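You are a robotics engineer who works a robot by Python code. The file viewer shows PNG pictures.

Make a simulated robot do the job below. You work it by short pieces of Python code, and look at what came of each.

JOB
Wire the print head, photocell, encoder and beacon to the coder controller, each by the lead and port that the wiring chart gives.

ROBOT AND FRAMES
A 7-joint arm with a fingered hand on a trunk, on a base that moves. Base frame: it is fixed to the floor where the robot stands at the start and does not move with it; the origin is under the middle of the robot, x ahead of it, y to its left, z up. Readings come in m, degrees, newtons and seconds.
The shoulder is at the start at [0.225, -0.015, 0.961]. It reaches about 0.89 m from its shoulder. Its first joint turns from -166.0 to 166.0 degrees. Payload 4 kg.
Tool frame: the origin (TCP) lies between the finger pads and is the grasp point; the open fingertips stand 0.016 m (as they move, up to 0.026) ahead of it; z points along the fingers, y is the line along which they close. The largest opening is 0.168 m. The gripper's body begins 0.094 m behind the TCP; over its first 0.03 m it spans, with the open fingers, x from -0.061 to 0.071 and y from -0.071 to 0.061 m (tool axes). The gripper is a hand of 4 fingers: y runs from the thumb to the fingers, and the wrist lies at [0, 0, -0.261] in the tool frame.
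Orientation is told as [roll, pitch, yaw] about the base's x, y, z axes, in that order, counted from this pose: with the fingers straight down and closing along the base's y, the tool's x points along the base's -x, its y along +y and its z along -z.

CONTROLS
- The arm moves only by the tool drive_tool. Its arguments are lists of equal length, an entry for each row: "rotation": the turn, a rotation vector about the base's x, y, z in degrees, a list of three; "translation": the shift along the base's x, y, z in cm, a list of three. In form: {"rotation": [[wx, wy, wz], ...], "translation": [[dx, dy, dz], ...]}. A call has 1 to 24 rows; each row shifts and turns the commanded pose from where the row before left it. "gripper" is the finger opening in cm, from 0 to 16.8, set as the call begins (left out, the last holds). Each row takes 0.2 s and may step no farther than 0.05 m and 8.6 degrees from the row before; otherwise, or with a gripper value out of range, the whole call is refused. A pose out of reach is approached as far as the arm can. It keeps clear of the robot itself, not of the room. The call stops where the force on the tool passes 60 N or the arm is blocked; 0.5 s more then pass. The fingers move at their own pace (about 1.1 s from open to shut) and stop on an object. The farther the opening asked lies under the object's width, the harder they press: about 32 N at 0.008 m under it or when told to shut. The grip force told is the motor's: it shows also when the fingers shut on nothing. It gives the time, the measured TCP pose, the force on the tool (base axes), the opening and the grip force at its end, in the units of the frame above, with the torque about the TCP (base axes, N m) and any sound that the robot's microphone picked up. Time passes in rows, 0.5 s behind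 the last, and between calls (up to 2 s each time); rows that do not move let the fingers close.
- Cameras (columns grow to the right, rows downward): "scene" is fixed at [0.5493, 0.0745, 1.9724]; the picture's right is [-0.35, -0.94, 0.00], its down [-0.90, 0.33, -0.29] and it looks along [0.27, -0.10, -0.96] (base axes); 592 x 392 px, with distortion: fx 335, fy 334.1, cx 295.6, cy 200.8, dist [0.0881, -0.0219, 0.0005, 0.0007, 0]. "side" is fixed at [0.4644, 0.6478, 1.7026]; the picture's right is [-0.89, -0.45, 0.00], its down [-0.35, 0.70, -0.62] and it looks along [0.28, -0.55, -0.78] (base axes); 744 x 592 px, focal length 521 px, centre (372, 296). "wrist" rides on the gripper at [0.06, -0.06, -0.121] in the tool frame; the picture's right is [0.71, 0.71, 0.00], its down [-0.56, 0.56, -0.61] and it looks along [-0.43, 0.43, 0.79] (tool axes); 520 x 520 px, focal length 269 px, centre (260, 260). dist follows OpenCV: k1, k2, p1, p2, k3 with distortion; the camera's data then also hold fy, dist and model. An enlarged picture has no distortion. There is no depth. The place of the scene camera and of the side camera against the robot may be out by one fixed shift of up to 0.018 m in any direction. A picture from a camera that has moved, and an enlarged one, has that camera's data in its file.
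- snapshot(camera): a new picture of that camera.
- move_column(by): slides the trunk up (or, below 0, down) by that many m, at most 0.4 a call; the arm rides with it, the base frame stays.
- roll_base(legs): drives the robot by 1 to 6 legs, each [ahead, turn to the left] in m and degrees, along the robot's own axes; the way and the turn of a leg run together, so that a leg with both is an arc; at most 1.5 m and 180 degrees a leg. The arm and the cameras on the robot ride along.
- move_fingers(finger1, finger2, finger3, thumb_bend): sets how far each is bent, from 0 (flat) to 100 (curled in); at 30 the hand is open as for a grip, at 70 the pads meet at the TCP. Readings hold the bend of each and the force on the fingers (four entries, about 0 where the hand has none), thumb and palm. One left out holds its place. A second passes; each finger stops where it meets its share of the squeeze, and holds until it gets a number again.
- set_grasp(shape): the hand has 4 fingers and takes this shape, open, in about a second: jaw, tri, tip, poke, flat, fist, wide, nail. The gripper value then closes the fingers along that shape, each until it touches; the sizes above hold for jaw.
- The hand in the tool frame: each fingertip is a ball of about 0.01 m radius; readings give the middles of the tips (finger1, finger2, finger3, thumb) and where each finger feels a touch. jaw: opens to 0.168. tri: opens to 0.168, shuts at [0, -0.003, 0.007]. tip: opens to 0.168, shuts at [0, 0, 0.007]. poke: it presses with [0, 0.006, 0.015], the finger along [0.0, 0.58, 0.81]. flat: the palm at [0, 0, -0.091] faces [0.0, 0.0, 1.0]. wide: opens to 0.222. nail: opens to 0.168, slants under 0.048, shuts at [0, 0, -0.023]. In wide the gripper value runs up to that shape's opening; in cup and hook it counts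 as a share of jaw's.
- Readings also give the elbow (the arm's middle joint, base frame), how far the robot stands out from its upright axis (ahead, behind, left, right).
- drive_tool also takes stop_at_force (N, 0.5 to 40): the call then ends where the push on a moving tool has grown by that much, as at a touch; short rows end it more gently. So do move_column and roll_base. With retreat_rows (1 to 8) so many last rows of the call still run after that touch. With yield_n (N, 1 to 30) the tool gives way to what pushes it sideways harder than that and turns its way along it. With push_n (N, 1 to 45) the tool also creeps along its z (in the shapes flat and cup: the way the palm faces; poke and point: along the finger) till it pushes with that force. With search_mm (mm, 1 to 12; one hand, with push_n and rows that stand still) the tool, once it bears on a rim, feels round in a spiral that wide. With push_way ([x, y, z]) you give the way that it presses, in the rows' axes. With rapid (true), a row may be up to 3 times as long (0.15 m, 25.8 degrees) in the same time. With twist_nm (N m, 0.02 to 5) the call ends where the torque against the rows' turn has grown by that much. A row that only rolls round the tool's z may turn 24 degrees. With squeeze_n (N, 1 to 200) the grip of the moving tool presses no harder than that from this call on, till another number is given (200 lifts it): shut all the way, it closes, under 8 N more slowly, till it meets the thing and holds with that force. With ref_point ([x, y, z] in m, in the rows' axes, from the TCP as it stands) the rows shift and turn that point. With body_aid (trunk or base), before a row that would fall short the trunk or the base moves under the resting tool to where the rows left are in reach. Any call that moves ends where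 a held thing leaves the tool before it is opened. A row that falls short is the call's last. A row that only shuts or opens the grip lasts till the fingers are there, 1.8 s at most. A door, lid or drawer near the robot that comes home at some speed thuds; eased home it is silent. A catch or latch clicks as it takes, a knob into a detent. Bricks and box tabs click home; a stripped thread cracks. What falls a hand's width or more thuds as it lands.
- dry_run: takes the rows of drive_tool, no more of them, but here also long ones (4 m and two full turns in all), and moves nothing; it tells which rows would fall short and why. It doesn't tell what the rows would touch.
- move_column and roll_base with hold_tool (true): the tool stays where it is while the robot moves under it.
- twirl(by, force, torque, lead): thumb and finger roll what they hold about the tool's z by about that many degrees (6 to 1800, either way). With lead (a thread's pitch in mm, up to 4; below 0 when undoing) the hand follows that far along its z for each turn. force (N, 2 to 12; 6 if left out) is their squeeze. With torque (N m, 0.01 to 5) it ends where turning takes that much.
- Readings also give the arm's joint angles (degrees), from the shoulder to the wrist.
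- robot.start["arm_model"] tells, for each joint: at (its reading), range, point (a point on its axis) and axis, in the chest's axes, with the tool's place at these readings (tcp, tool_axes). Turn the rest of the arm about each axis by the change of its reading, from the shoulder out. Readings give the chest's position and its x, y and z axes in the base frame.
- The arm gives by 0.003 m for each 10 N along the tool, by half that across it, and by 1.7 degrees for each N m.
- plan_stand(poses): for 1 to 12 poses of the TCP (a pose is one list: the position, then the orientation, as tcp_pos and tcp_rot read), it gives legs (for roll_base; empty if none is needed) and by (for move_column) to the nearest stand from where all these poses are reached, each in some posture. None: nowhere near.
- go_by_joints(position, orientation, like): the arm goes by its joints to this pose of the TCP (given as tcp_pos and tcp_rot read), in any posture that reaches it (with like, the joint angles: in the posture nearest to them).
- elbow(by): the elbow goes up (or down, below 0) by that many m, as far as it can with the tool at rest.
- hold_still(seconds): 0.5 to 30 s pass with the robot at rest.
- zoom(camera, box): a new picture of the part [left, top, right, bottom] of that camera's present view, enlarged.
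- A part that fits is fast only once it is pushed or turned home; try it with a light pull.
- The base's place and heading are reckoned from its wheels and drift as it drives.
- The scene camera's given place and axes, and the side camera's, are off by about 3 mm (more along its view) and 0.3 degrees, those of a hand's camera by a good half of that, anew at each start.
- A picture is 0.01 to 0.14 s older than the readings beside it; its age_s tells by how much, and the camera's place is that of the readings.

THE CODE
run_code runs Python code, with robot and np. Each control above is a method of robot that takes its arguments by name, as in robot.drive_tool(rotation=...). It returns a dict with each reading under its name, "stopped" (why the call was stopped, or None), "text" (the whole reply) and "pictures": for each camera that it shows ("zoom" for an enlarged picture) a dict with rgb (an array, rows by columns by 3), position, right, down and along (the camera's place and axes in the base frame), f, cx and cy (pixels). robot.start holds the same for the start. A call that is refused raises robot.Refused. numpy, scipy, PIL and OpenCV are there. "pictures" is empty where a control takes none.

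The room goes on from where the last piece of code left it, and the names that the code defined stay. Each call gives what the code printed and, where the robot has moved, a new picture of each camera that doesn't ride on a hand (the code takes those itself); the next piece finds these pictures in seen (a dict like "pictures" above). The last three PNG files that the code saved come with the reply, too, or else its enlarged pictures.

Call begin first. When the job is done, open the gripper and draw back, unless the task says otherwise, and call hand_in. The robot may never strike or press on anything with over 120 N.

Request:
begin()

```text
The code runs in /workdir/runs/start0.
t: 0.0
tcp_pos: [0.3185, 0.2187, 1.1574]
tcp_rot: [0.0, 0.0, 0.0]
force: [0.1, -0.2, -0.4]
moment: [0.01, 0.0, 0.01]
gripper_width: 0.1679
grip_force: 0.1
shape: jaw
bend: [30.0, 30.0, 30.0, 30.0]
finger forces: [0.0, 0.1, 0.1, 0.1, 0.0, 0.0]
fingertips: [[0.0933, 0.0, 0.0068], [-0.0003, 0.0928, 0.0068], [-0.092, 0.0004, 0.0067], [-0.0002, -0.0927, 0.007]]
joint angles: [5.3, -73.4, -10.9, 85.1, 0.0, 105.8, -21.9]
elbow: [0.2222, -0.0255, 1.306]
trunk travel left (down, up): [-0.525, 0.065]
robot x, y, heading: [0.001, 0.0005, 0.3]
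stands out: [0.424, 0.255, 0.323, 0.267]
chest position: [-0.0004, -0.0003, 1.0407]
chest axes: [[1.0, 0.0, 0.0], [0.0, 1.0, -0.0001], [0.0, 0.0001, 1.0]]
at 0 s; pictures: scene, side
```

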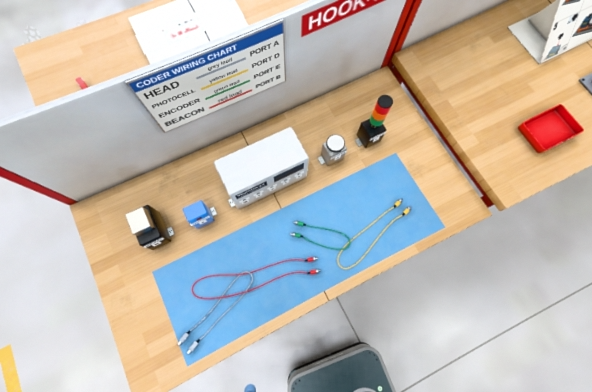

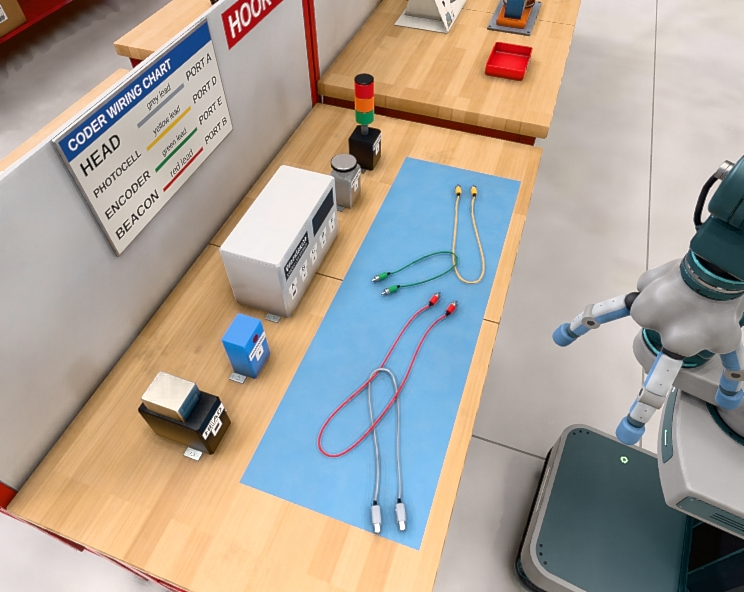

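```python
import numpy as np, cv2
from PIL import Image
print(robot.start.keys())
print(robot.start['arm_model'])
for k,v in robot.start['pictures'].items(): print(k,{a:b for a,b in v.items() if a!='rgb'})
def Z(cam,box,name=None):
    r=robot.zoom(camera=cam,box=box)
    p=r['pictures']['zoom']
    if name: Image.fromarray(p['rgb']).save(name)
    return p
p=Z('side',[40,10,260,260],'a.png'); print(p['rgb'].shape)
Z('side',[220,150,380,330],'b.png')
Z('scene',[190,110,330,220],'c.png')
```

```text
dict_keys(['stopped', 'text', 't', 'tcp_pos', 'tcp_rot', 'force', 'moment', 'gripper_width', 'grip_force', 'shape', 'bend', 'finger forces', 'fingertips', 'joint angles', 'elbow', 'trunk travel left (down, up)', 'robot x, y, heading', 'stands out', 'chest position', 'chest axes', 'pictures', 'arm_model'])
{'at': [5.27, -73.39, -10.86, 85.05, 0.0, 105.81, -21.88], 'range': [[-164.0, 164.0], [-135.0, 135.0], [-84.0, 118.0], [2.0, 147.0], [-84.0, 84.0], [-115.0, 115.0], [-172.0, 172.0]], 'point': [[0.06, -0.0001, -0.1597], [0.2253, -0.0153, -0.0797], [0.2253, -0.0153, 0.0001], [0.22, -0.0285, 0.2644], [0.2922, 0.1513, 0.3566], [0.3191, 0.2182, 0.3771], [0.3191, 0.2182, 0.3071]], 'axis': [[0.0, 0.0001, -1.0], [0.0, 0.0001, -1.0], [-0.928, 0.3727, 0.0], [-0.928, 0.3727, 0.0], [0.1015, 0.2529, -0.9622], [-0.928, 0.3726, 0.0], [0.0, 0.0001, -1.0]], 'slides': [False, False, False, False, False, False, False], 'tcp': [0.3191, 0.2182, 0.1163], 'tool_axes': [[-1.0, 0.0, 0.0], [0.0, 1.0, 0.0001], [0.0, 0.0001, -1.0]]}
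scene {'position': array([0.5493, 0.0745, 1.9724]), 'right': array([-0.3451, -0.9386,  0.    ]), 'down': array([-0.8978,  0.3301, -0.2914]), 'along': array([ 0.2735, -0.1006, -0.9566]), 'f': 335.0, 'cx': 295.6, 'cy': 200.8, 'fy': 334.1, 'dist': array([ 0.0881, -0.0219,  0.0005,  0.0007,  0.    ]), 'model': 'radial', 'age_s': 0.103}
wrist {'position': array([0.2582, 0.1581, 1.278 ]), 'right': array([-7.064e-01,  7.078e-01,  4.000e-04]), 'down': array([0.5581, 0.5567, 0.6153]), 'along': array([ 0.4352,  0.4349, -0.7883]), 'f': 268.9, 'cx': 260.0, 'cy': 260.0, 'age_s': 0.105}
side {'position': array([0.4644, 0.6478, 1.7026]), 'right': array([-0.8928, -0.4505,  0.    ]), 'down': array([-0.3532,  0.7   , -0.6206]), 'along': array([ 0.2796, -0.5541, -0.7841]), 'f': 521.3, 'cx': 372.0, 'cy': 296.0, 'age_s': 0.1}
(592, 744, 3)
at 0 s; pictures: a.png, b.png, c.png
```

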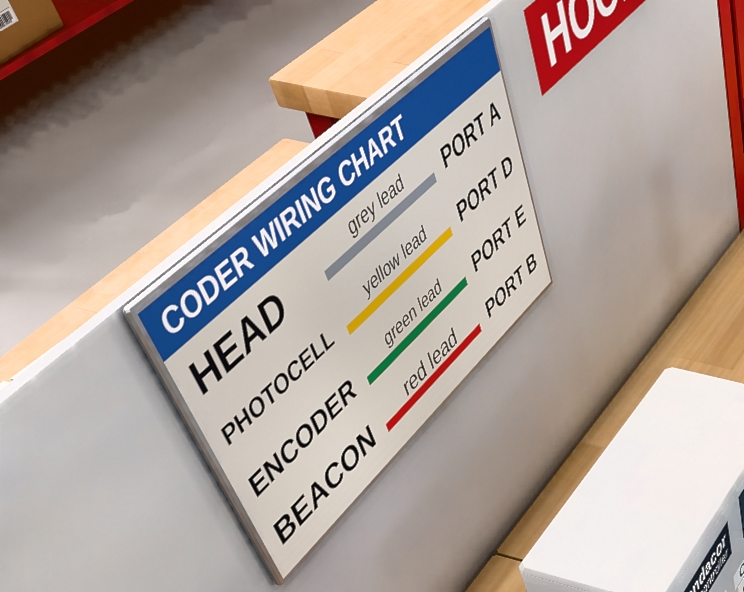

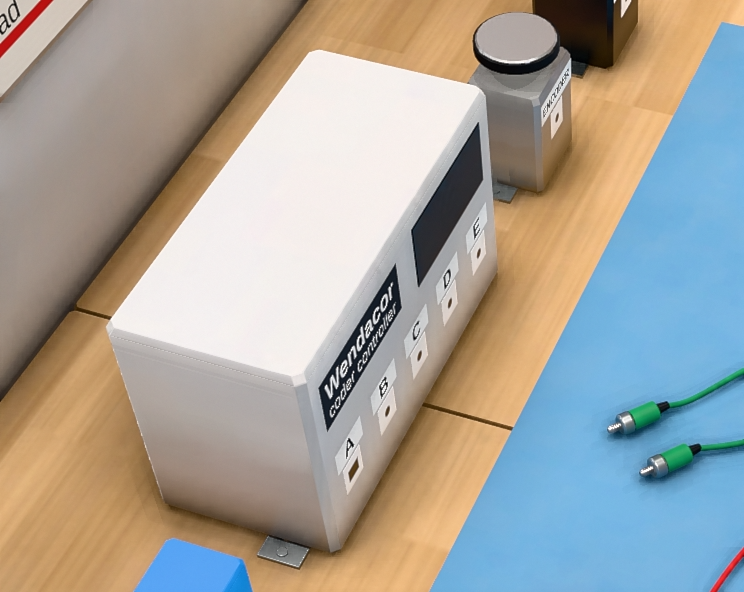

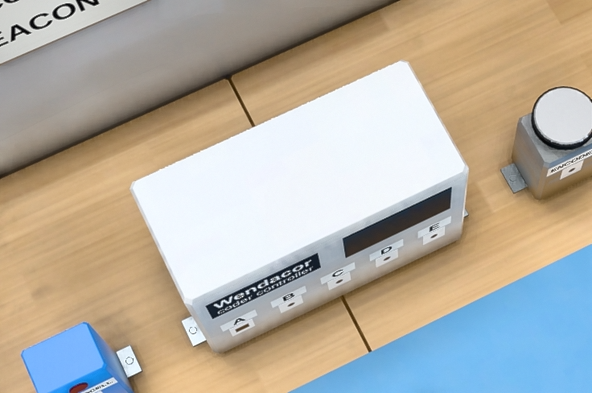

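```python
Z('side',[330,450,450,550],'a.png')
Z('side',[360,240,480,340],'b.png')
Z('side',[125,300,295,470],'c.png')
```

```text
at 0 s; pictures: a.png, b.png, c.png
```

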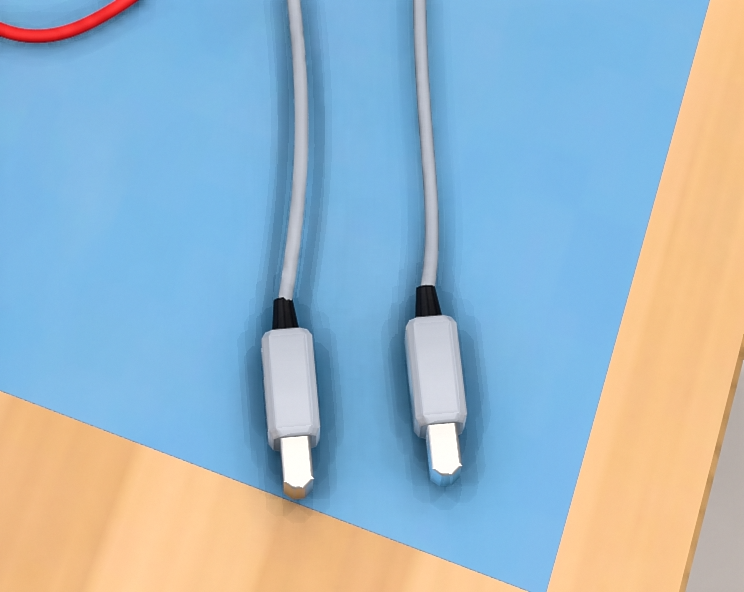

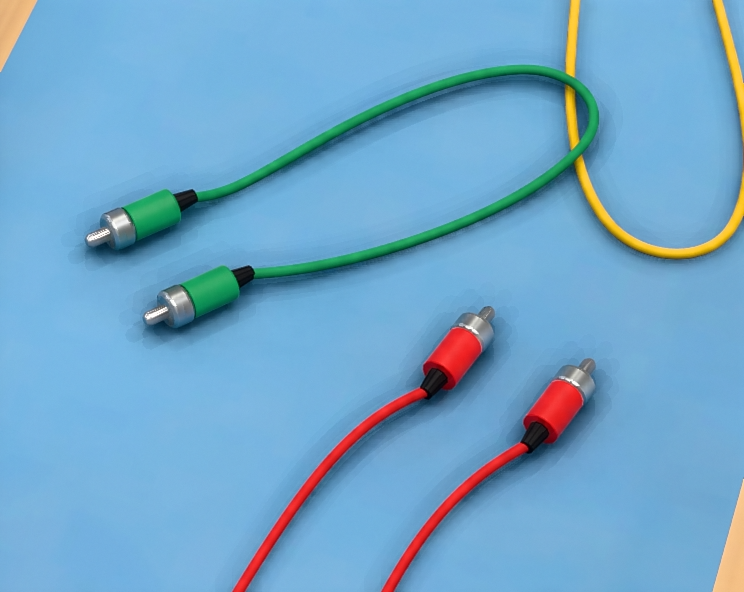

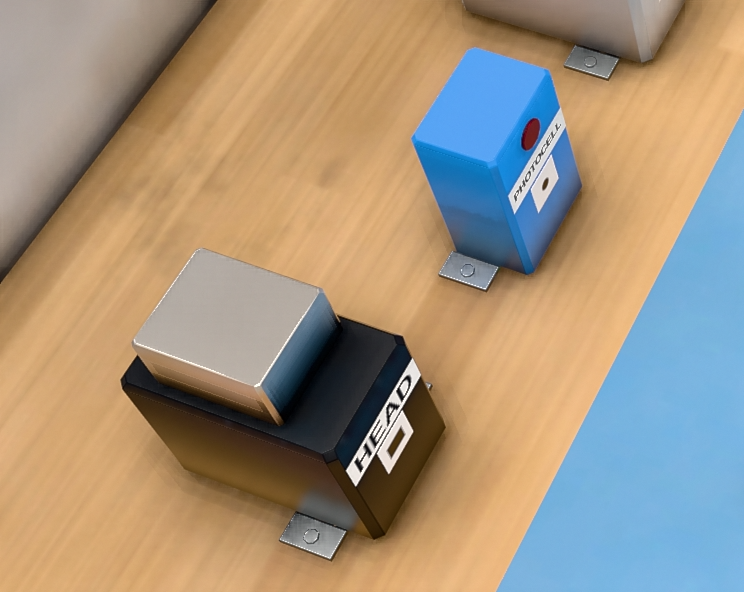

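```python
Z('side',[410,170,530,290],'a.png')
Z('side',[300,60,440,220],'b.png')
Z('side',[310,340,440,470],'c.png')
```

```text
at 0 s; pictures: a.png, b.png, c.png
```

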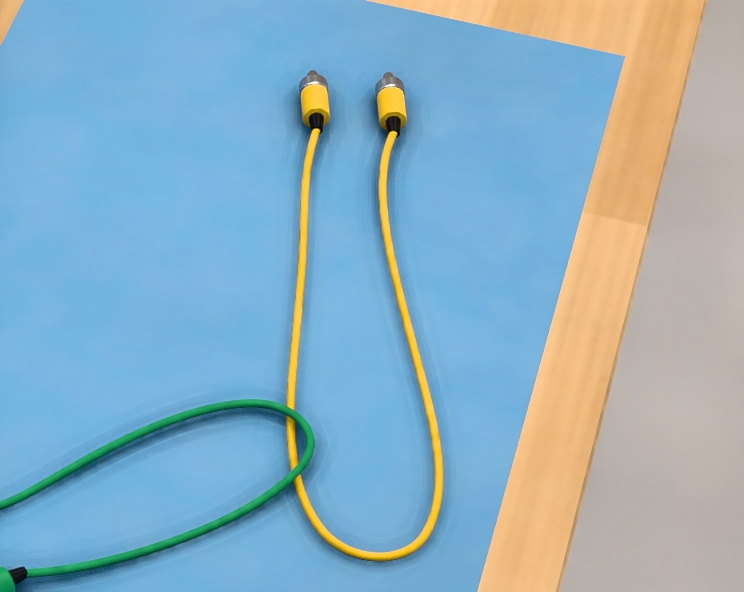

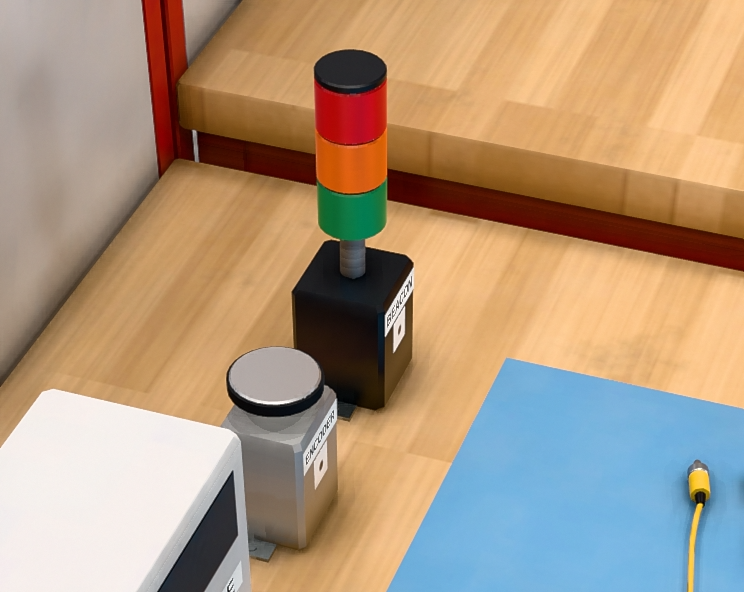

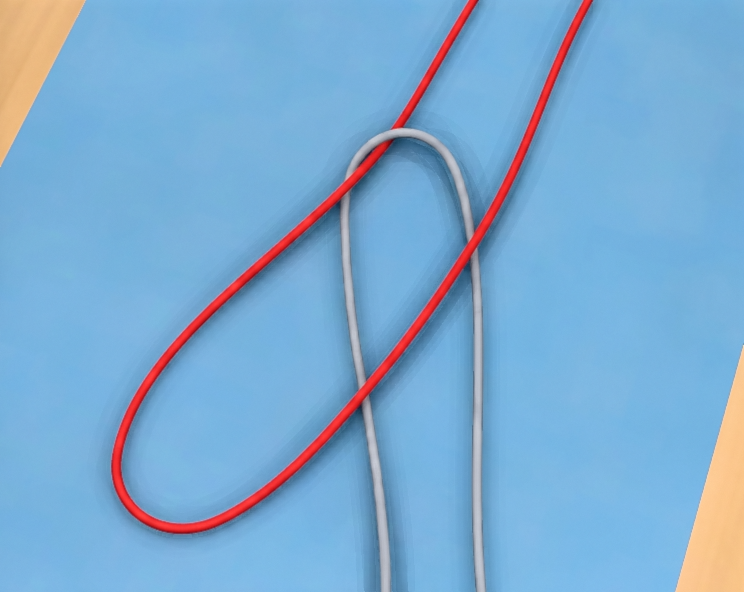

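```python
from scipy.spatial.transform import Rotation as Rot
np.set_printoptions(precision=4,suppress=True,linewidth=160)
def ray(p,uv):
    u,v=uv
    if 'dist' in p and p.get('dist') is not None:
        K=np.array([[p['f'],0,p['cx']],[0,p.get('fy',p['f']),p['cy']],[0,0,1.]])
        x,y=cv2.undistortPoints(np.array([[[u,v]]],float),K,np.array(p['dist'],float))[0,0]
    else:
        x=(u-p['cx'])/p['f']; y=(v-p['cy'])/p.get('fy',p['f'])
    d=np.array(p['along'])+x*np.array(p['right'])+y*np.array(p['down'])
    return np.array(p['position'],float),d/np.linalg.norm(d)
def proj(p,X):
    X=np.array(X,float)-p['position']
    x,y,z=X@p['right'],X@p['down'],X@p['along']
    x/=z;y/=z
    if 'dist' in p and p.get('dist') is not None:
        k1,k2,p1,p2,k3=p['dist'];r2=x*x+y*y;s=1+k1*r2+k2*r2*r2+k3*r2**3
        x,y=x*s+2*p1*x*y+p2*(r2+2*x*x),y*s+p1*(r2+2*y*y)+2*p2*x*y
    return np.array([p['cx']+p['f']*x,p['cy']+p.get('fy',p['f'])*y])
def tri(obs):
    A=np.zeros((3,3));b=np.zeros(3);rs=[]
    for p,uv in obs:
        o,d=ray(p,uv);M=np.eye(3)-np.outer(d,d);A+=M;b+=M@o;rs.append((o,M))
    X=np.linalg.solve(A,b)
    return X,np.array([np.linalg.norm(M@(X-o)) for o,M in rs])
def onz(p,uv,z):
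    o,d=ray(p,uv);return o+d*(z-o[2])/d[2]
def onx(p,uv,x):
    o,d=ray(p,uv);return o+d*(x-o[0])/d[0]
S=robot.start['pictures']['scene'];D=robot.start['pictures']['side']
for n,a,b in [('matFL',(153,272),(240,482)),('matNL',(187,365),(418,549)),('matFR',(396,153),(408,157)),('matNR',(445,228),(520,181))]:
    print(n,tri([(S,a),(D,b)]))
pb=Z('side',[220,150,380,330]);pc=Z('scene',[190,110,330,220])
print({a:b for a,b in pb.items() if a!='rgb'})
for n,a,b in [('A',(243,327),(354,469)),('B',(291,304),(388,411)),('C',(339,281),(420,356)),('D',(387,259),(450,303)),('E',(434,236),(479,253)),('enc',(571,171),(557,118)),('topFL',(185,305),(303,378)),('topBL',(132,184),(108,326)),('topBR',(405,62),(312,51)),('topFR',(467,168),(484,88))]:
    print(n,tri([(pc,a),(pb,b)]))
Image.fromarray(robot.start['pictures']['wrist']['rgb']).save('a.png')
```

```text
matFL (array([0.8042, 0.4818, 0.8189]), array([0.0059, 0.0059]))
matNL (array([0.4941, 0.4436, 0.8272]), array([0.006, 0.006]))
matFR (array([ 0.9222, -0.4679,  0.8087]), array([0.0064, 0.0064]))
matNR (array([ 0.608 , -0.4991,  0.815 ]), array([0.0009, 0.0009]))
{'position': array([0.4644, 0.6478, 1.7026]), 'right': array([-0.8928, -0.4505,  0.    ]), 'down': array([-0.3532,  0.7   , -0.6206]), 'along': array([ 0.2796, -0.5541, -0.7841]), 'f': 1714.5, 'cx': 608.8, 'cy': 480.2, 'age_s': 0.1}
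A (array([0.9164, 0.1197, 0.8643]), array([0.006, 0.006]))
B (array([0.9225, 0.0689, 0.8642]), array([0.0061, 0.0061]))
C (array([0.9291, 0.0175, 0.8633]), array([0.006, 0.006]))
D (array([ 0.9352, -0.034 ,  0.863 ]), array([0.0053, 0.0053]))
E (array([ 0.9421, -0.0859,  0.8623]), array([0.0055, 0.0055]))
enc (array([ 0.9612, -0.2398,  0.8608]), array([0.0049, 0.0049]))
topFL (array([0.9108, 0.1552, 0.9884]), array([0.006, 0.006]))
topBL (array([1.0387, 0.1669, 0.981 ]), array([0.0062, 0.0062]))
topBR (array([ 1.0728, -0.1041,  0.9773]), array([0.0047, 0.0047]))
topFR (array([ 0.9503, -0.1198,  0.9797]), array([0.0062, 0.0062]))
at 0 s; pictures: a.png
```

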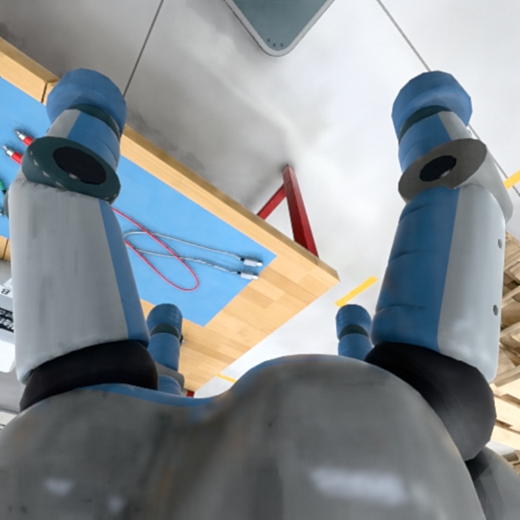

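```python
def show(r,keys=('t','tcp_pos','tcp_rot','force','moment','gripper_width','grip_force','stopped')):
    print({k:(np.round(r[k],4).tolist() if isinstance(r.get(k),(list,np.ndarray,float)) else r.get(k)) for k in keys})
def snap(cam,name=None):
    p=robot.snapshot(camera=cam)['pictures'][cam]
    if name: Image.fromarray(p['rgb']).save(name)
    return p
r=robot.set_grasp(shape='tip');print(r['text'])
snap('wrist','a.png')
r=robot.drive_tool(rotation=[[0,0,0]]*3,translation=[[0,0,0]]*3,gripper=3.0);print(r['text'])
snap('wrist','b.png')
Z('side',[520,200,744,480],'c.png')
```

```text
t: 0.9
tcp_pos: [0.3185, 0.2187, 1.1574]
tcp_rot: [0.0, 0.0, 0.0]
force: [0.2, 0.3, 0.1]
moment: [-0.01, -0.03, 0.0]
gripper_width: 0.1679
grip_force: 0.1
shape: tip
bend: [7.0, 30.0, 7.0, 30.0]
finger forces: [0.1, 0.0, 0.0, 0.0, 0.0, 0.1]
fingertips: [[0.1213, 0.0005, -0.0099], [-0.0003, 0.0928, 0.0068], [-0.1211, 0.0009, -0.0107], [-0.0002, -0.0927, 0.007]]
joint angles: [5.3, -73.4, -10.9, 85.0, 0.0, 105.8, -21.9]
elbow: [0.2222, -0.0255, 1.306]
trunk travel left (down, up): [-0.525, 0.065]
robot x, y, heading: [0.001, 0.0005, 0.3]
stands out: [0.454, 0.255, 0.323, 0.267]
chest position: [-0.0004, -0.0003, 1.0407]
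chest axes: [[1.0, 0.0, 0.0], [0.0, 1.0, -0.0001], [0.0, 0.0001, 1.0]]
t: 3.8
tcp_pos: [0.3185, 0.2187, 1.1574]
tcp_rot: [0.0, 0.0, 0.0]
force: [0.3, 0.3, -0.2]
mean force: [0.02, -0.04, -0.03]
moment: [-0.03, 0.04, -0.04]
gripper_width: 0.0311
grip_force: 0.1
shape: tip
bend: [4.0, 63.0, 4.0, 63.0]
finger forces: [0.0, 0.0, 0.0, 0.1, 0.0, 0.1]
fingertips: [[0.1241, -0.0003, -0.0128], [-0.0003, 0.025, 0.0064], [-0.1245, 0.0006, -0.0129], [-0.0007, -0.0233, 0.0064]]
joint angles: [5.3, -73.4, -10.9, 85.1, 0.0, 105.8, -21.9]
elbow: [0.2222, -0.0255, 1.306]
joints allow a turn about the tool's z of: [200.0, -150.0]
trunk travel left (down, up): [-0.525, 0.065]
robot x, y, heading: [0.001, 0.0005, 0.3]
stands out: [0.457, 0.255, 0.292, 0.267]
chest position: [-0.0004, -0.0003, 1.0407]
chest axes: [[1.0, 0.0, 0.0], [0.0, 1.0, -0.0001], [0.0, 0.0001, 1.0]]
at 4 s; pictures: scene, side, a.png, b.png, c.png
```

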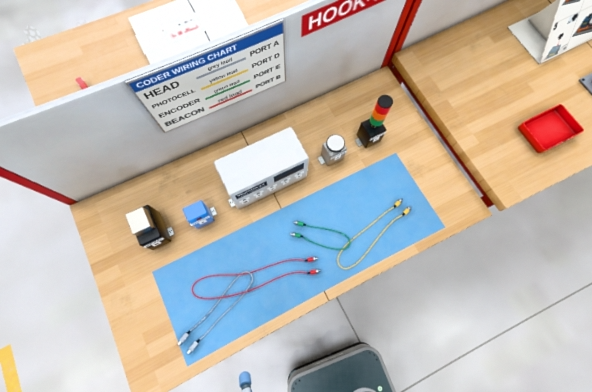

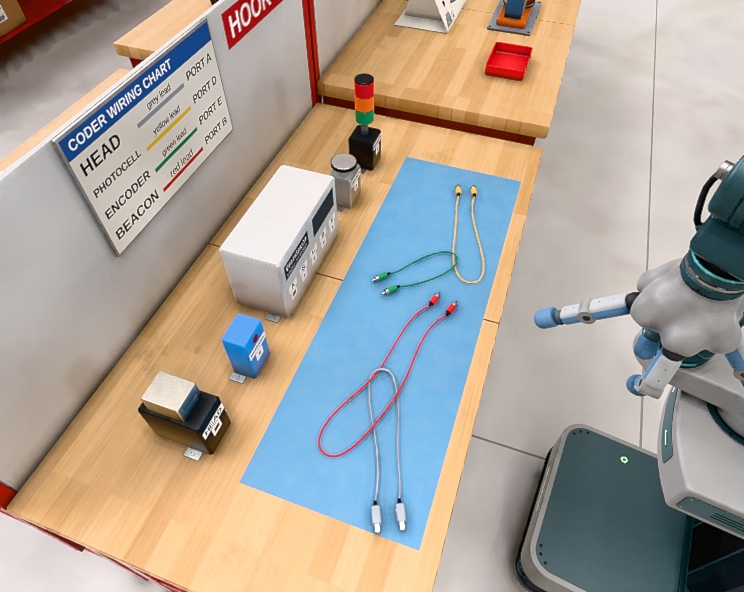

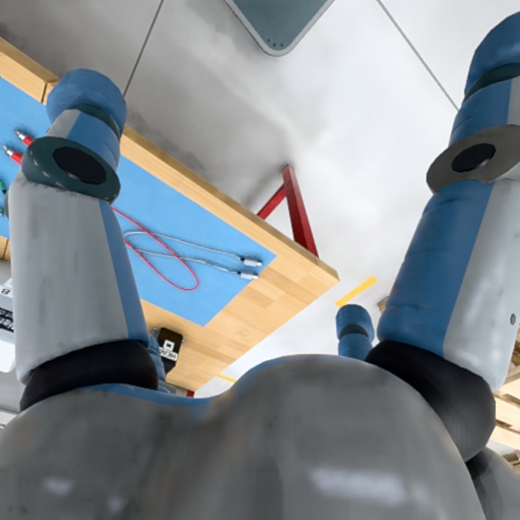

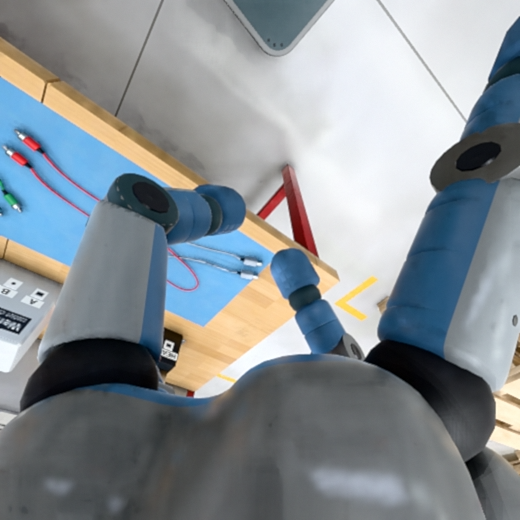

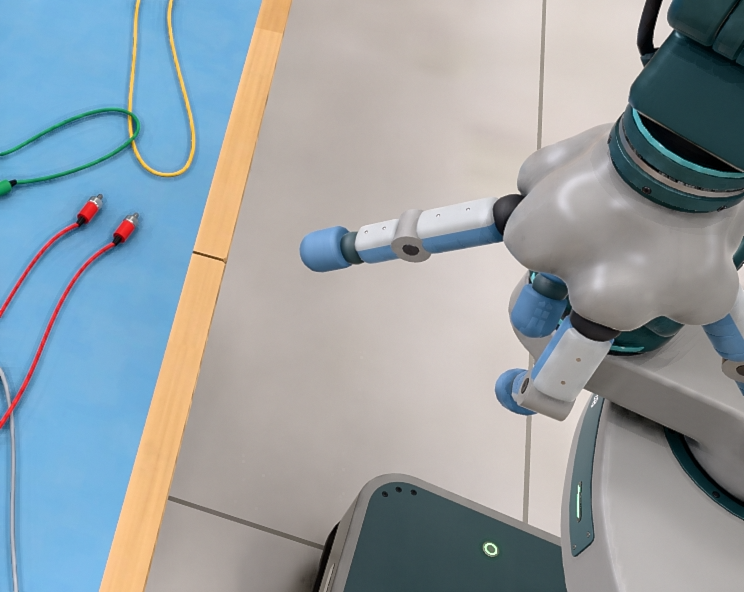

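```python
def fshow(r): print('bend',r['bend'],'tips',r['fingertips'],'ff',r['finger forces'],'w',r['gripper_width'],r['shape'],r['stopped'])
r=robot.drive_tool(rotation=[[0,0,0]]*3,translation=[[0,0,0]]*3,gripper=12.0);fshow(r)
for b in [40,55,70,85,100]:
    r=robot.move_fingers(finger3=b);fshow(r)
snap('wrist','a.png')
for b in [50,70,85,100]:
    r=robot.move_fingers(finger1=b);fshow(r)
snap('wrist','b.png')
Z('side',[520,200,744,480],'c.png')
print(r['text'])
```

```text
bend [4.0, 41.0, 4.0, 41.0] tips [[0.1241, -0.0003, -0.0128], [0.0003, 0.0694, 0.0072], [-0.1245, 0.0006, -0.0129], [0.0003, -0.0691, 0.0072]] ff [0.0, 0.1, 0.1, 0.0, 0.0, 0.0] w 0.121 tip None
bend [4.0, 41.0, 26.0, 41.0] tips [[0.1241, -0.0003, -0.0128], [0.0003, 0.0694, 0.0072], [-0.099, -0.0005, 0.0041], [0.0003, -0.0691, 0.0072]] ff [0.0, 0.0, 0.0, 0.0, 0.0, 0.1] w 0.128 fingers None
bend [4.0, 41.0, 49.0, 41.0] tips [[0.1241, -0.0003, -0.0128], [0.0003, 0.0694, 0.0072], [-0.0514, -0.0009, 0.0103], [0.0003, -0.0691, 0.0072]] ff [0.1, 0.0, 0.1, 0.0, 0.0, 0.0] w 0.128 fingers None
bend [4.0, 41.0, 67.0, 41.0] tips [[0.1241, -0.0003, -0.0128], [0.0003, 0.0694, 0.0072], [-0.0152, 0.0, 0.008], [0.0003, -0.0691, 0.0072]] ff [0.0, 0.0, 0.0, 0.0, 0.0, 0.0] w 0.128 fingers None
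bend [4.0, 41.0, 82.0, 41.0] tips [[0.1241, -0.0003, -0.0128], [0.0003, 0.0694, 0.0072], [0.0128, 0.0002, -0.0126], [0.0003, -0.0691, 0.0072]] ff [0.0, 0.1, 0.1, 0.1, 0.1, 0.1] w 0.128 fingers None
bend [4.0, 41.0, 96.0, 41.0] tips [[0.1241, -0.0003, -0.0128], [0.0003, 0.0694, 0.0072], [0.0238, -0.0011, -0.0436], [0.0003, -0.0691, 0.0072]] ff [0.1, 0.0, 0.0, 0.0, 0.0, 0.1] w 0.128 fingers None
bend [34.0, 41.0, 100.0, 41.0] tips [[0.085, -0.0006, 0.0097], [0.0003, 0.0694, 0.0072], [0.0231, 0.0, -0.0537], [0.0003, -0.0691, 0.0072]] ff [0.0, 0.1, 0.0, 0.1, 0.1, 0.0] w 0.0938 fingers None
bend [58.0, 41.0, 100.0, 41.0] tips [[0.0323, 0.0007, 0.0115], [0.0003, 0.0694, 0.0072], [0.0231, 0.0, -0.0537], [0.0003, -0.0691, 0.0072]] ff [0.0, 0.1, 0.0, 0.1, 0.0, 0.0] w 0.0612 fingers None
bend [82.0, 41.0, 100.0, 41.0] tips [[-0.0122, -0.0004, -0.0146], [0.0003, 0.0694, 0.0072], [0.0231, 0.0, -0.0537], [0.0003, -0.0691, 0.0072]] ff [0.0, 0.1, 0.0, 0.1, 0.0, 0.0] w 0.058 fingers None
bend [89.0, 41.0, 100.0, 41.0] tips [[-0.0177, 0.0002, -0.0276], [0.0003, 0.0694, 0.0072], [0.0216, -0.0005, -0.0558], [0.0003, -0.0691, 0.0072]] ff [0.1, 0.0, 0.0, 0.1, 0.0, 0.0] w 0.0644 fingers None
t: 16.8
tcp_pos: [0.3185, 0.2187, 1.1574]
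tcp_rot: [0.0, 0.0, 0.0]
force: [0.1, -0.1, -0.1]
mean force: [0.06, 0.14, 0.18]
moment: [-0.04, 0.01, -0.04]
gripper_width: 0.0644
grip_force: 0.0
shape: fingers
bend: [89.0, 41.0, 100.0, 41.0]
finger forces: [0.1, 0.0, 0.0, 0.1, 0.0, 0.0]
fingertips: [[-0.0177, 0.0002, -0.0276], [0.0003, 0.0694, 0.0072], [0.0216, -0.0005, -0.0558], [0.0003, -0.0691, 0.0072]]
joint angles: [5.3, -73.4, -10.9, 85.1, 0.0, 105.8, -21.9]
elbow: [0.2222, -0.0255, 1.306]
trunk travel left (down, up): [-0.525, 0.065]
robot x, y, heading: [0.001, 0.0005, 0.3]
stands out: [0.378, 0.255, 0.313, 0.267]
chest position: [-0.0004, -0.0003, 1.0407]
chest axes: [[1.0, 0.0, 0.0], [0.0, 1.0, -0.0001], [0.0, 0.0001, 1.0]]
at 17 s; pictures: scene, side, a.png, b.png, c.png
```

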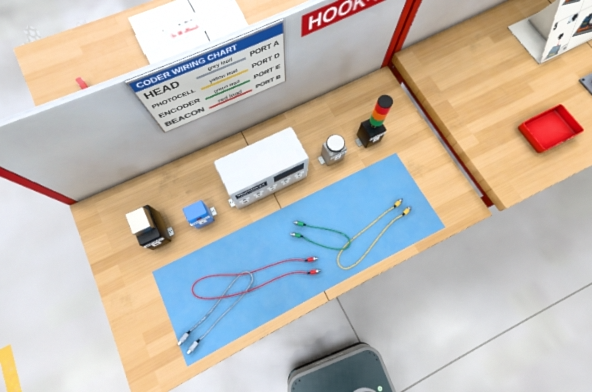

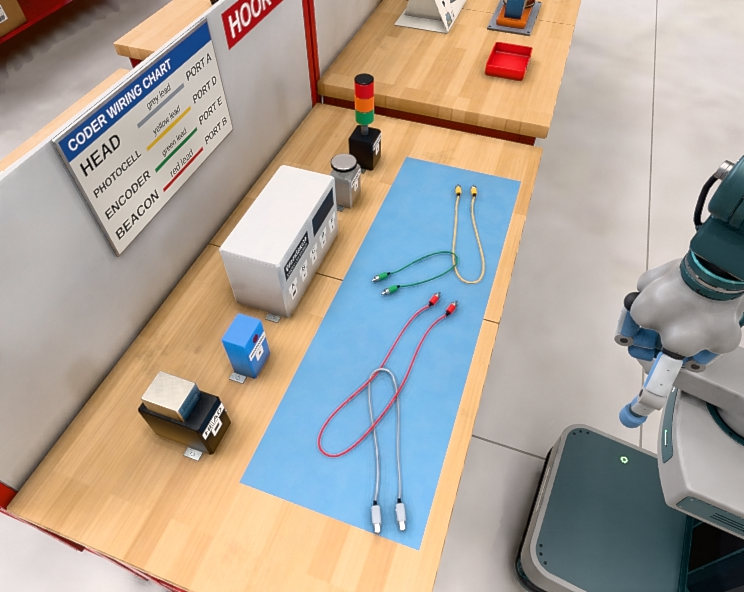

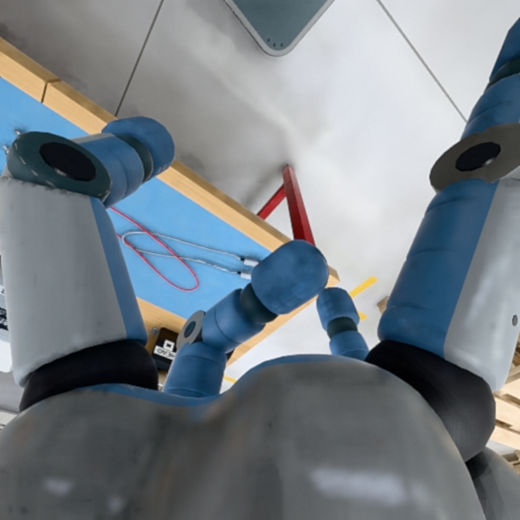

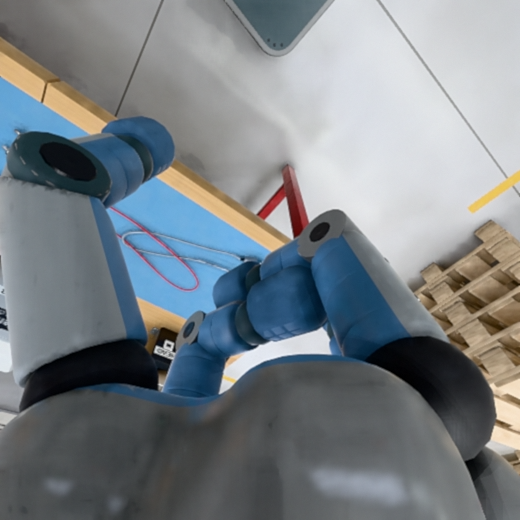

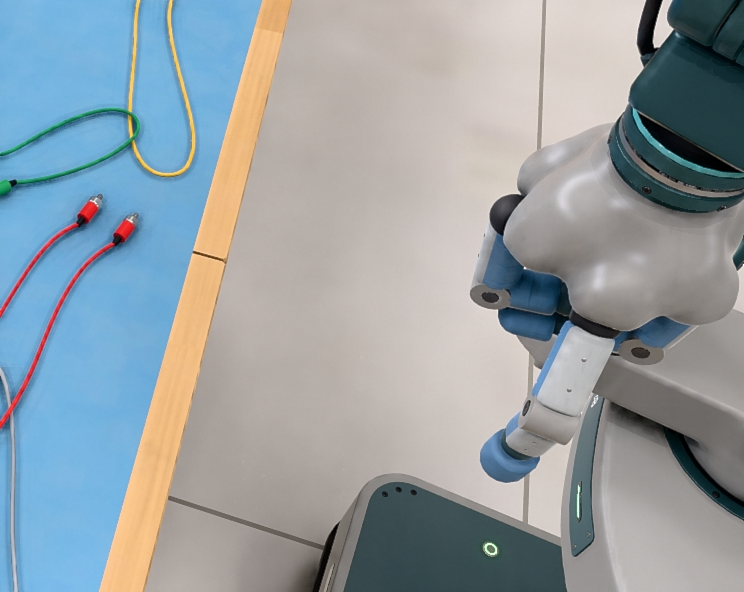

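```python
r=robot.move_fingers(finger1=95);fshow(r)
r=robot.move_fingers(finger2=62,thumb_bend=62);fshow(r)
r=robot.hold_still(seconds=1);fshow(r)
snap('wrist','a.png')
r=robot.move_fingers(finger2=70,thumb_bend=70);fshow(r)
r=robot.hold_still(seconds=1);fshow(r)
r=robot.move_fingers(finger2=76,thumb_bend=76);fshow(r)
r=robot.hold_still(seconds=1);fshow(r)
print(r['text'])
snap('wrist','b.png')
Z('side',[580,260,744,440],'c.png')
r=robot.move_fingers(finger2=58,thumb_bend=58);fshow(r)
r=robot.drive_tool(rotation=[[0,0,0]]*2,translation=[[0,0,0.5]]*2);fshow(r)
```

```text
bend [89.0, 41.0, 100.0, 41.0] tips [[-0.0161, -0.0006, -0.0287], [0.0003, 0.0694, 0.0072], [0.0221, 0.0001, -0.0566], [0.0003, -0.0691, 0.0072]] ff [0.0, 0.0, 0.0, 0.1, 0.1, 0.0] w 0.0647 fingers None
bend [89.0, 61.0, 100.0, 62.0] tips [[-0.0161, -0.0006, -0.0287], [-0.0001, 0.0285, 0.0066], [0.0221, 0.0001, -0.0566], [0.0002, -0.0258, 0.0083]] ff [0.0, 0.0, 0.0, 0.0, 0.1, 0.0] w 0.033 fingers None
bend [89.0, 62.0, 100.0, 62.0] tips [[-0.0161, -0.0006, -0.0287], [0.0003, 0.0265, 0.007], [0.0221, 0.0001, -0.0566], [0.0002, -0.0258, 0.0083]] ff [0.0, 0.1, 0.0, 0.0, 0.1, 0.1] w 0.033 fingers None
bend [89.0, 69.0, 100.0, 70.0] tips [[-0.0161, -0.0006, -0.0287], [-0.0003, 0.0106, 0.0069], [0.0221, 0.0001, -0.0566], [-0.0005, -0.0095, 0.0067]] ff [0.0, 0.0, 0.0, 0.0, 0.0, 0.0] w 0.0261 fingers None
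bend [89.0, 70.0, 100.0, 70.0] tips [[-0.0161, -0.0006, -0.0287], [0.0001, 0.0109, 0.0072], [0.0221, 0.0001, -0.0566], [-0.0005, -0.0095, 0.0067]] ff [0.1, 0.0, 0.1, 0.0, 0.1, 0.0] w 0.0261 fingers None
bend [89.0, 71.0, 100.0, 74.0] tips [[-0.0161, -0.0006, -0.0287], [-0.0005, 0.0079, 0.0045], [0.0221, 0.0001, -0.0566], [0.0007, -0.0063, 0.0036]] ff [0.0, 0.0, 0.0, 0.1, 0.0, 0.1] w 0.0233 fingers None
bend [89.0, 71.0, 100.0, 73.0] tips [[-0.0161, -0.0006, -0.0287], [-0.0005, 0.0079, 0.0045], [0.0221, 0.0001, -0.0566], [0.0007, -0.0063, 0.0036]] ff [0.0, 0.0, 0.0, 0.1, 0.1, 0.0] w 0.023 fingers None
t: 23.9
tcp_pos: [0.3185, 0.2187, 1.1574]
tcp_rot: [0.0, 0.0, 0.0]
force: [-0.1, -0.3, 0.5]
mean force: [-0.03, 0.3, 0.02]
moment: [-0.01, -0.01, -0.02]
gripper_width: 0.023
grip_force: 0.0
shape: fingers
bend: [89.0, 71.0, 100.0, 73.0]
finger forces: [0.0, 0.0, 0.0, 0.1, 0.1, 0.0]
fingertips: [[-0.0161, -0.0006, -0.0287], [-0.0005, 0.0079, 0.0045], [0.0221, 0.0001, -0.0566], [0.0007, -0.0063, 0.0036]]
joint angles: [5.3, -73.4, -10.9, 85.1, 0.0, 105.8, -21.9]
elbow: [0.2222, -0.0255, 1.306]
trunk travel left (down, up): [-0.525, 0.065]
robot x, y, heading: [0.001, 0.0005, 0.3]
stands out: [0.378, 0.255, 0.281, 0.267]
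chest position: [-0.0004, -0.0003, 1.0407]
chest axes: [[1.0, 0.0, 0.0], [0.0, 1.0, -0.0001], [0.0, 0.0001, 1.0]]
bend [89.0, 58.0, 100.0, 56.0] tips [[-0.0161, -0.0006, -0.0287], [-0.0004, 0.0363, 0.0058], [0.0221, 0.0001, -0.0566], [0.0005, -0.0355, 0.0056]] ff [0.0, 0.0, 0.0, 0.0, 0.0, 0.1] w 0.0391 fingers None
bend [89.0, 57.0, 100.0, 56.0] tips [[-0.0161, -0.0006, -0.0287], [-0.0004, 0.0375, 0.0055], [0.0221, 0.0001, -0.0566], [0.0005, -0.0355, 0.0056]] ff [0.1, 0.1, 0.0, 0.0, 0.0, 0.0] w 0.0394 fingers None
at 26 s; pictures: scene, side, a.png, b.png, c.png
```

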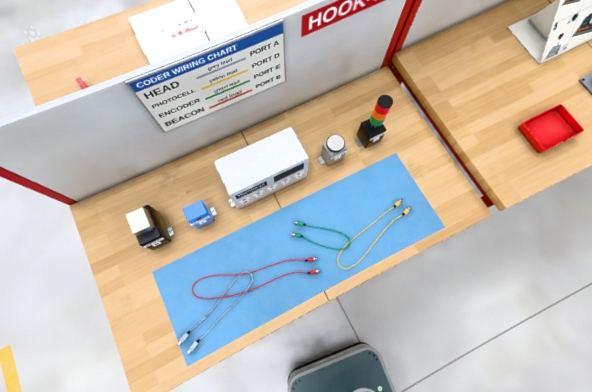

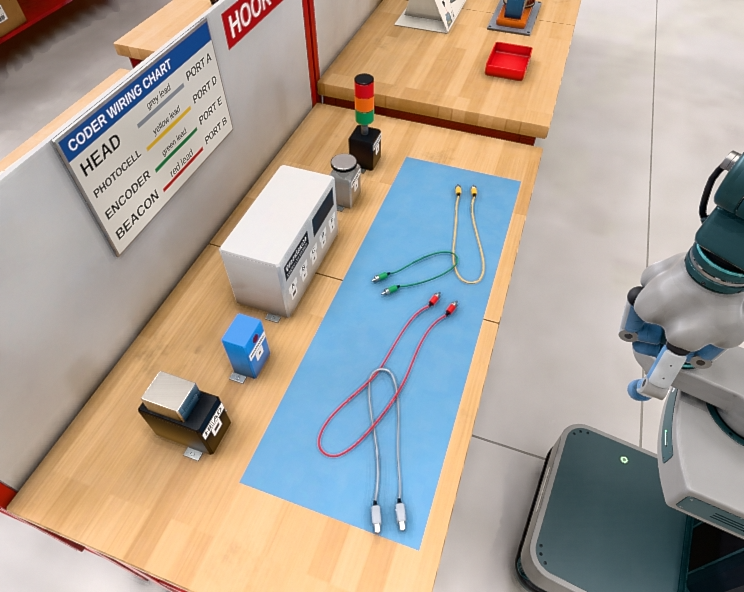

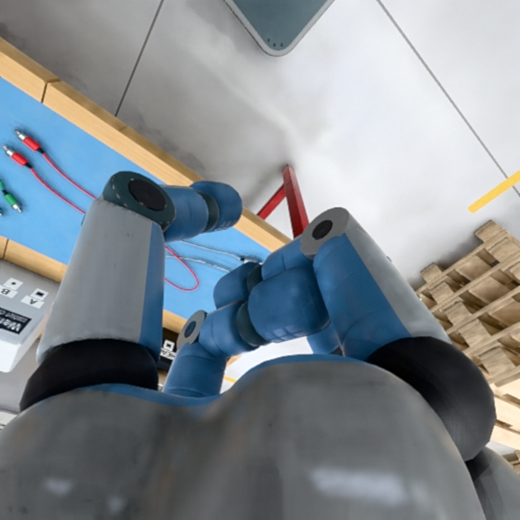

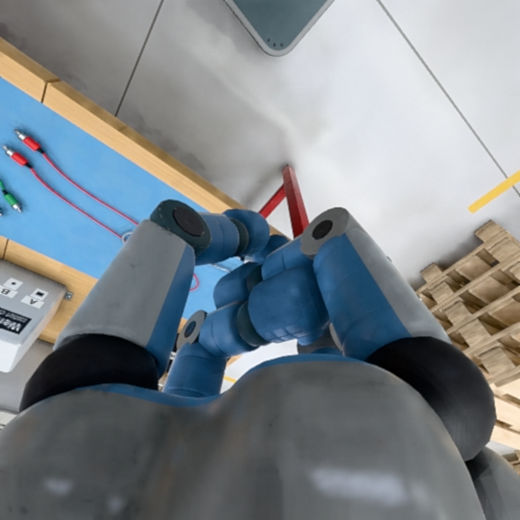

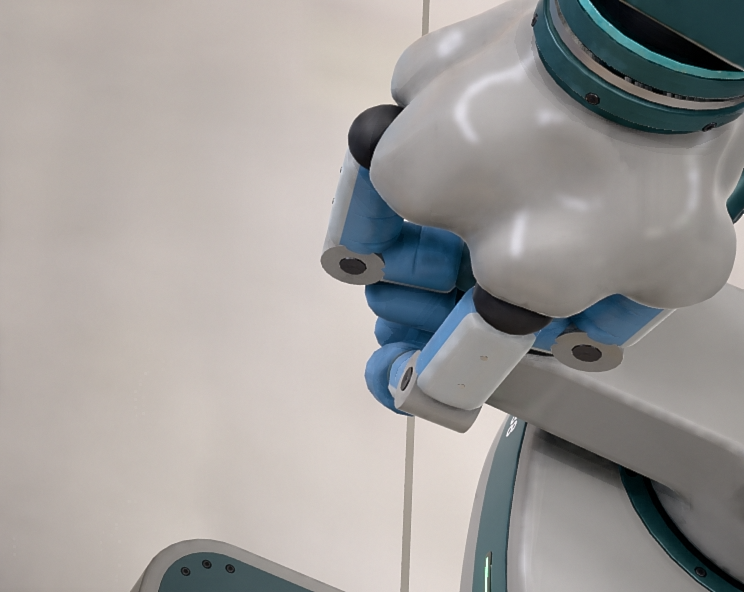

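```python
zt=0.815
for n,uv in [('edge1',(434,590)),('edge2',(499,322)),('edge3',(542,148)),('backL',(8,510)),('backR',(316,105)),('G1',(376,518)),('G1b',(376,503)),('G2',(402,516)),('R1',(433,299)),('R2',(452,308)),('N1',(381,277)),('N2',(391,290)),('Y1',(458,190)),('Y2',(474,190)),('c1',(385,368))]:
    print(n,onz(D,uv,zt))
for n,uv in [('edge1',(140,388)),('edge2',(328,300)),('edge3',(490,215)),('backL',(70,207)),('backR',(388,68)),('G1',(183,339)),('G2',(193,347)),('R1',(311,260)),('R2',(314,271)),('N1',(299,223)),('N2',(297,235)),('Y1',(398,203)),('Y2',(406,211))]:
    print(n,onz(S,uv,zt))
for z in (0.2,0.3): print(onz(S,(365,344),z),onz(S,(290,375),z),onz(D,(570,427),z),onz(D,(517,570),z))
AM=robot.start['arm_model']
def fk(q,full=False):
    R=np.eye(3);t=np.zeros(3);pts=[]
    for i in range(7):
        a=np.array(AM['axis'][i]);a=a/np.linalg.norm(a);p=np.array(AM['point'][i])
        pts.append(R@p+t)
        Ri=Rot.from_rotvec(a*np.radians(q[i]-AM['at'][i])).as_matrix()
        t=t+R@(p-Ri@p);R=R@Ri
    P=R@np.array(AM['tcp'])+t;Rt=R@np.array(AM['tool_axes']).T
    return (P,Rt,np.array(pts)) if full else (P,Rt)
R0=np.diag([-1.,1,-1])
def Rm(rpy): return Rot.from_euler('xyz',rpy,degrees=True).as_matrix()@R0
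def rpy(R): return Rot.from_matrix(R@R0.T).as_euler('xyz',degrees=True)
def Rtool(yaw,tilt):
    # plug direction yaw; fingers lean forward by tilt; tool +x forward/up
    y=np.radians(yaw);t=np.radians(tilt);f=np.array([np.cos(y),np.sin(y),0]);up=np.array([0,0,1.])
    z=f*np.sin(t)-up*np.cos(t);x=f*np.cos(t)+up*np.sin(t)
    return np.column_stack([x,np.cross(z,x),z])
print(rpy(Rtool(7,35)))
poses=[[0.90,0.07,0.865]+list(rpy(Rtool(7,35))),[0.95,-0.38,0.865]+list(rpy(Rtool(7,35))),[0.84,0.42,0.865]+list(rpy(Rtool(7,35)))]
print(robot.plan_stand(poses=poses))
```

```text
edge1 [0.4442 0.4812 0.815 ]
edge2 [ 0.5128 -0.0371  0.815 ]
edge3 [ 0.5939 -0.6659  0.815 ]
backL [1.112  0.6887 0.815 ]
backR [ 1.2694 -0.5674  0.815 ]
G1 [0.568  0.4281 0.815 ]
G1b [0.5785 0.407  0.815 ]
G2 [0.5316 0.4063 0.815 ]
R1 [ 0.6595 -0.0315  0.815 ]
R2 [ 0.6139 -0.0272  0.815 ]
N1 [ 0.7873 -0.0369  0.815 ]
N2 [ 0.7513 -0.0132  0.815 ]
Y1 [ 0.7398 -0.392   0.815 ]
Y2 [ 0.7028 -0.4107  0.815 ]
c1 [0.6772 0.1696 0.815 ]
edge1 [0.4907 0.5918 0.815 ]
edge2 [ 0.5229 -0.0292  0.815 ]
edge3 [ 0.5989 -0.663   0.815 ]
backL [1.1302 0.6974 0.815 ]
backR [ 1.2778 -0.5893  0.815 ]
G1 [0.575  0.4426 0.815 ]
G2 [0.5416 0.4191 0.815 ]
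R1 [ 0.6631 -0.0234  0.815 ]
R2 [ 0.6253 -0.0197  0.815 ]
N1 [ 0.7988 -0.0301  0.815 ]
N2 [ 0.7608 -0.0085  0.815 ]
Y1 [ 0.7462 -0.3879  0.815 ]
Y2 [ 0.7097 -0.4014  0.815 ]
[ 0.2632 -0.1759  0.2   ] [0.2627 0.2081 0.2   ] [ 0.2274 -0.2302  0.2   ] [0.2555 0.2263 0.2   ]
[ 0.2793 -0.1618  0.3   ] [0.2788 0.2005 0.3   ] [ 0.2432 -0.1718  0.3   ] [0.2694 0.2543 0.3   ]
[   0.   35. -173.]
{'stopped': None, 'text': 'legs: [[0.225, 0.0]]\nby: 0.0', 'legs': [[0.225, 0.0]], 'by': 0.0, 'pictures': {}}
at 26 s; pictures: scene, side
```

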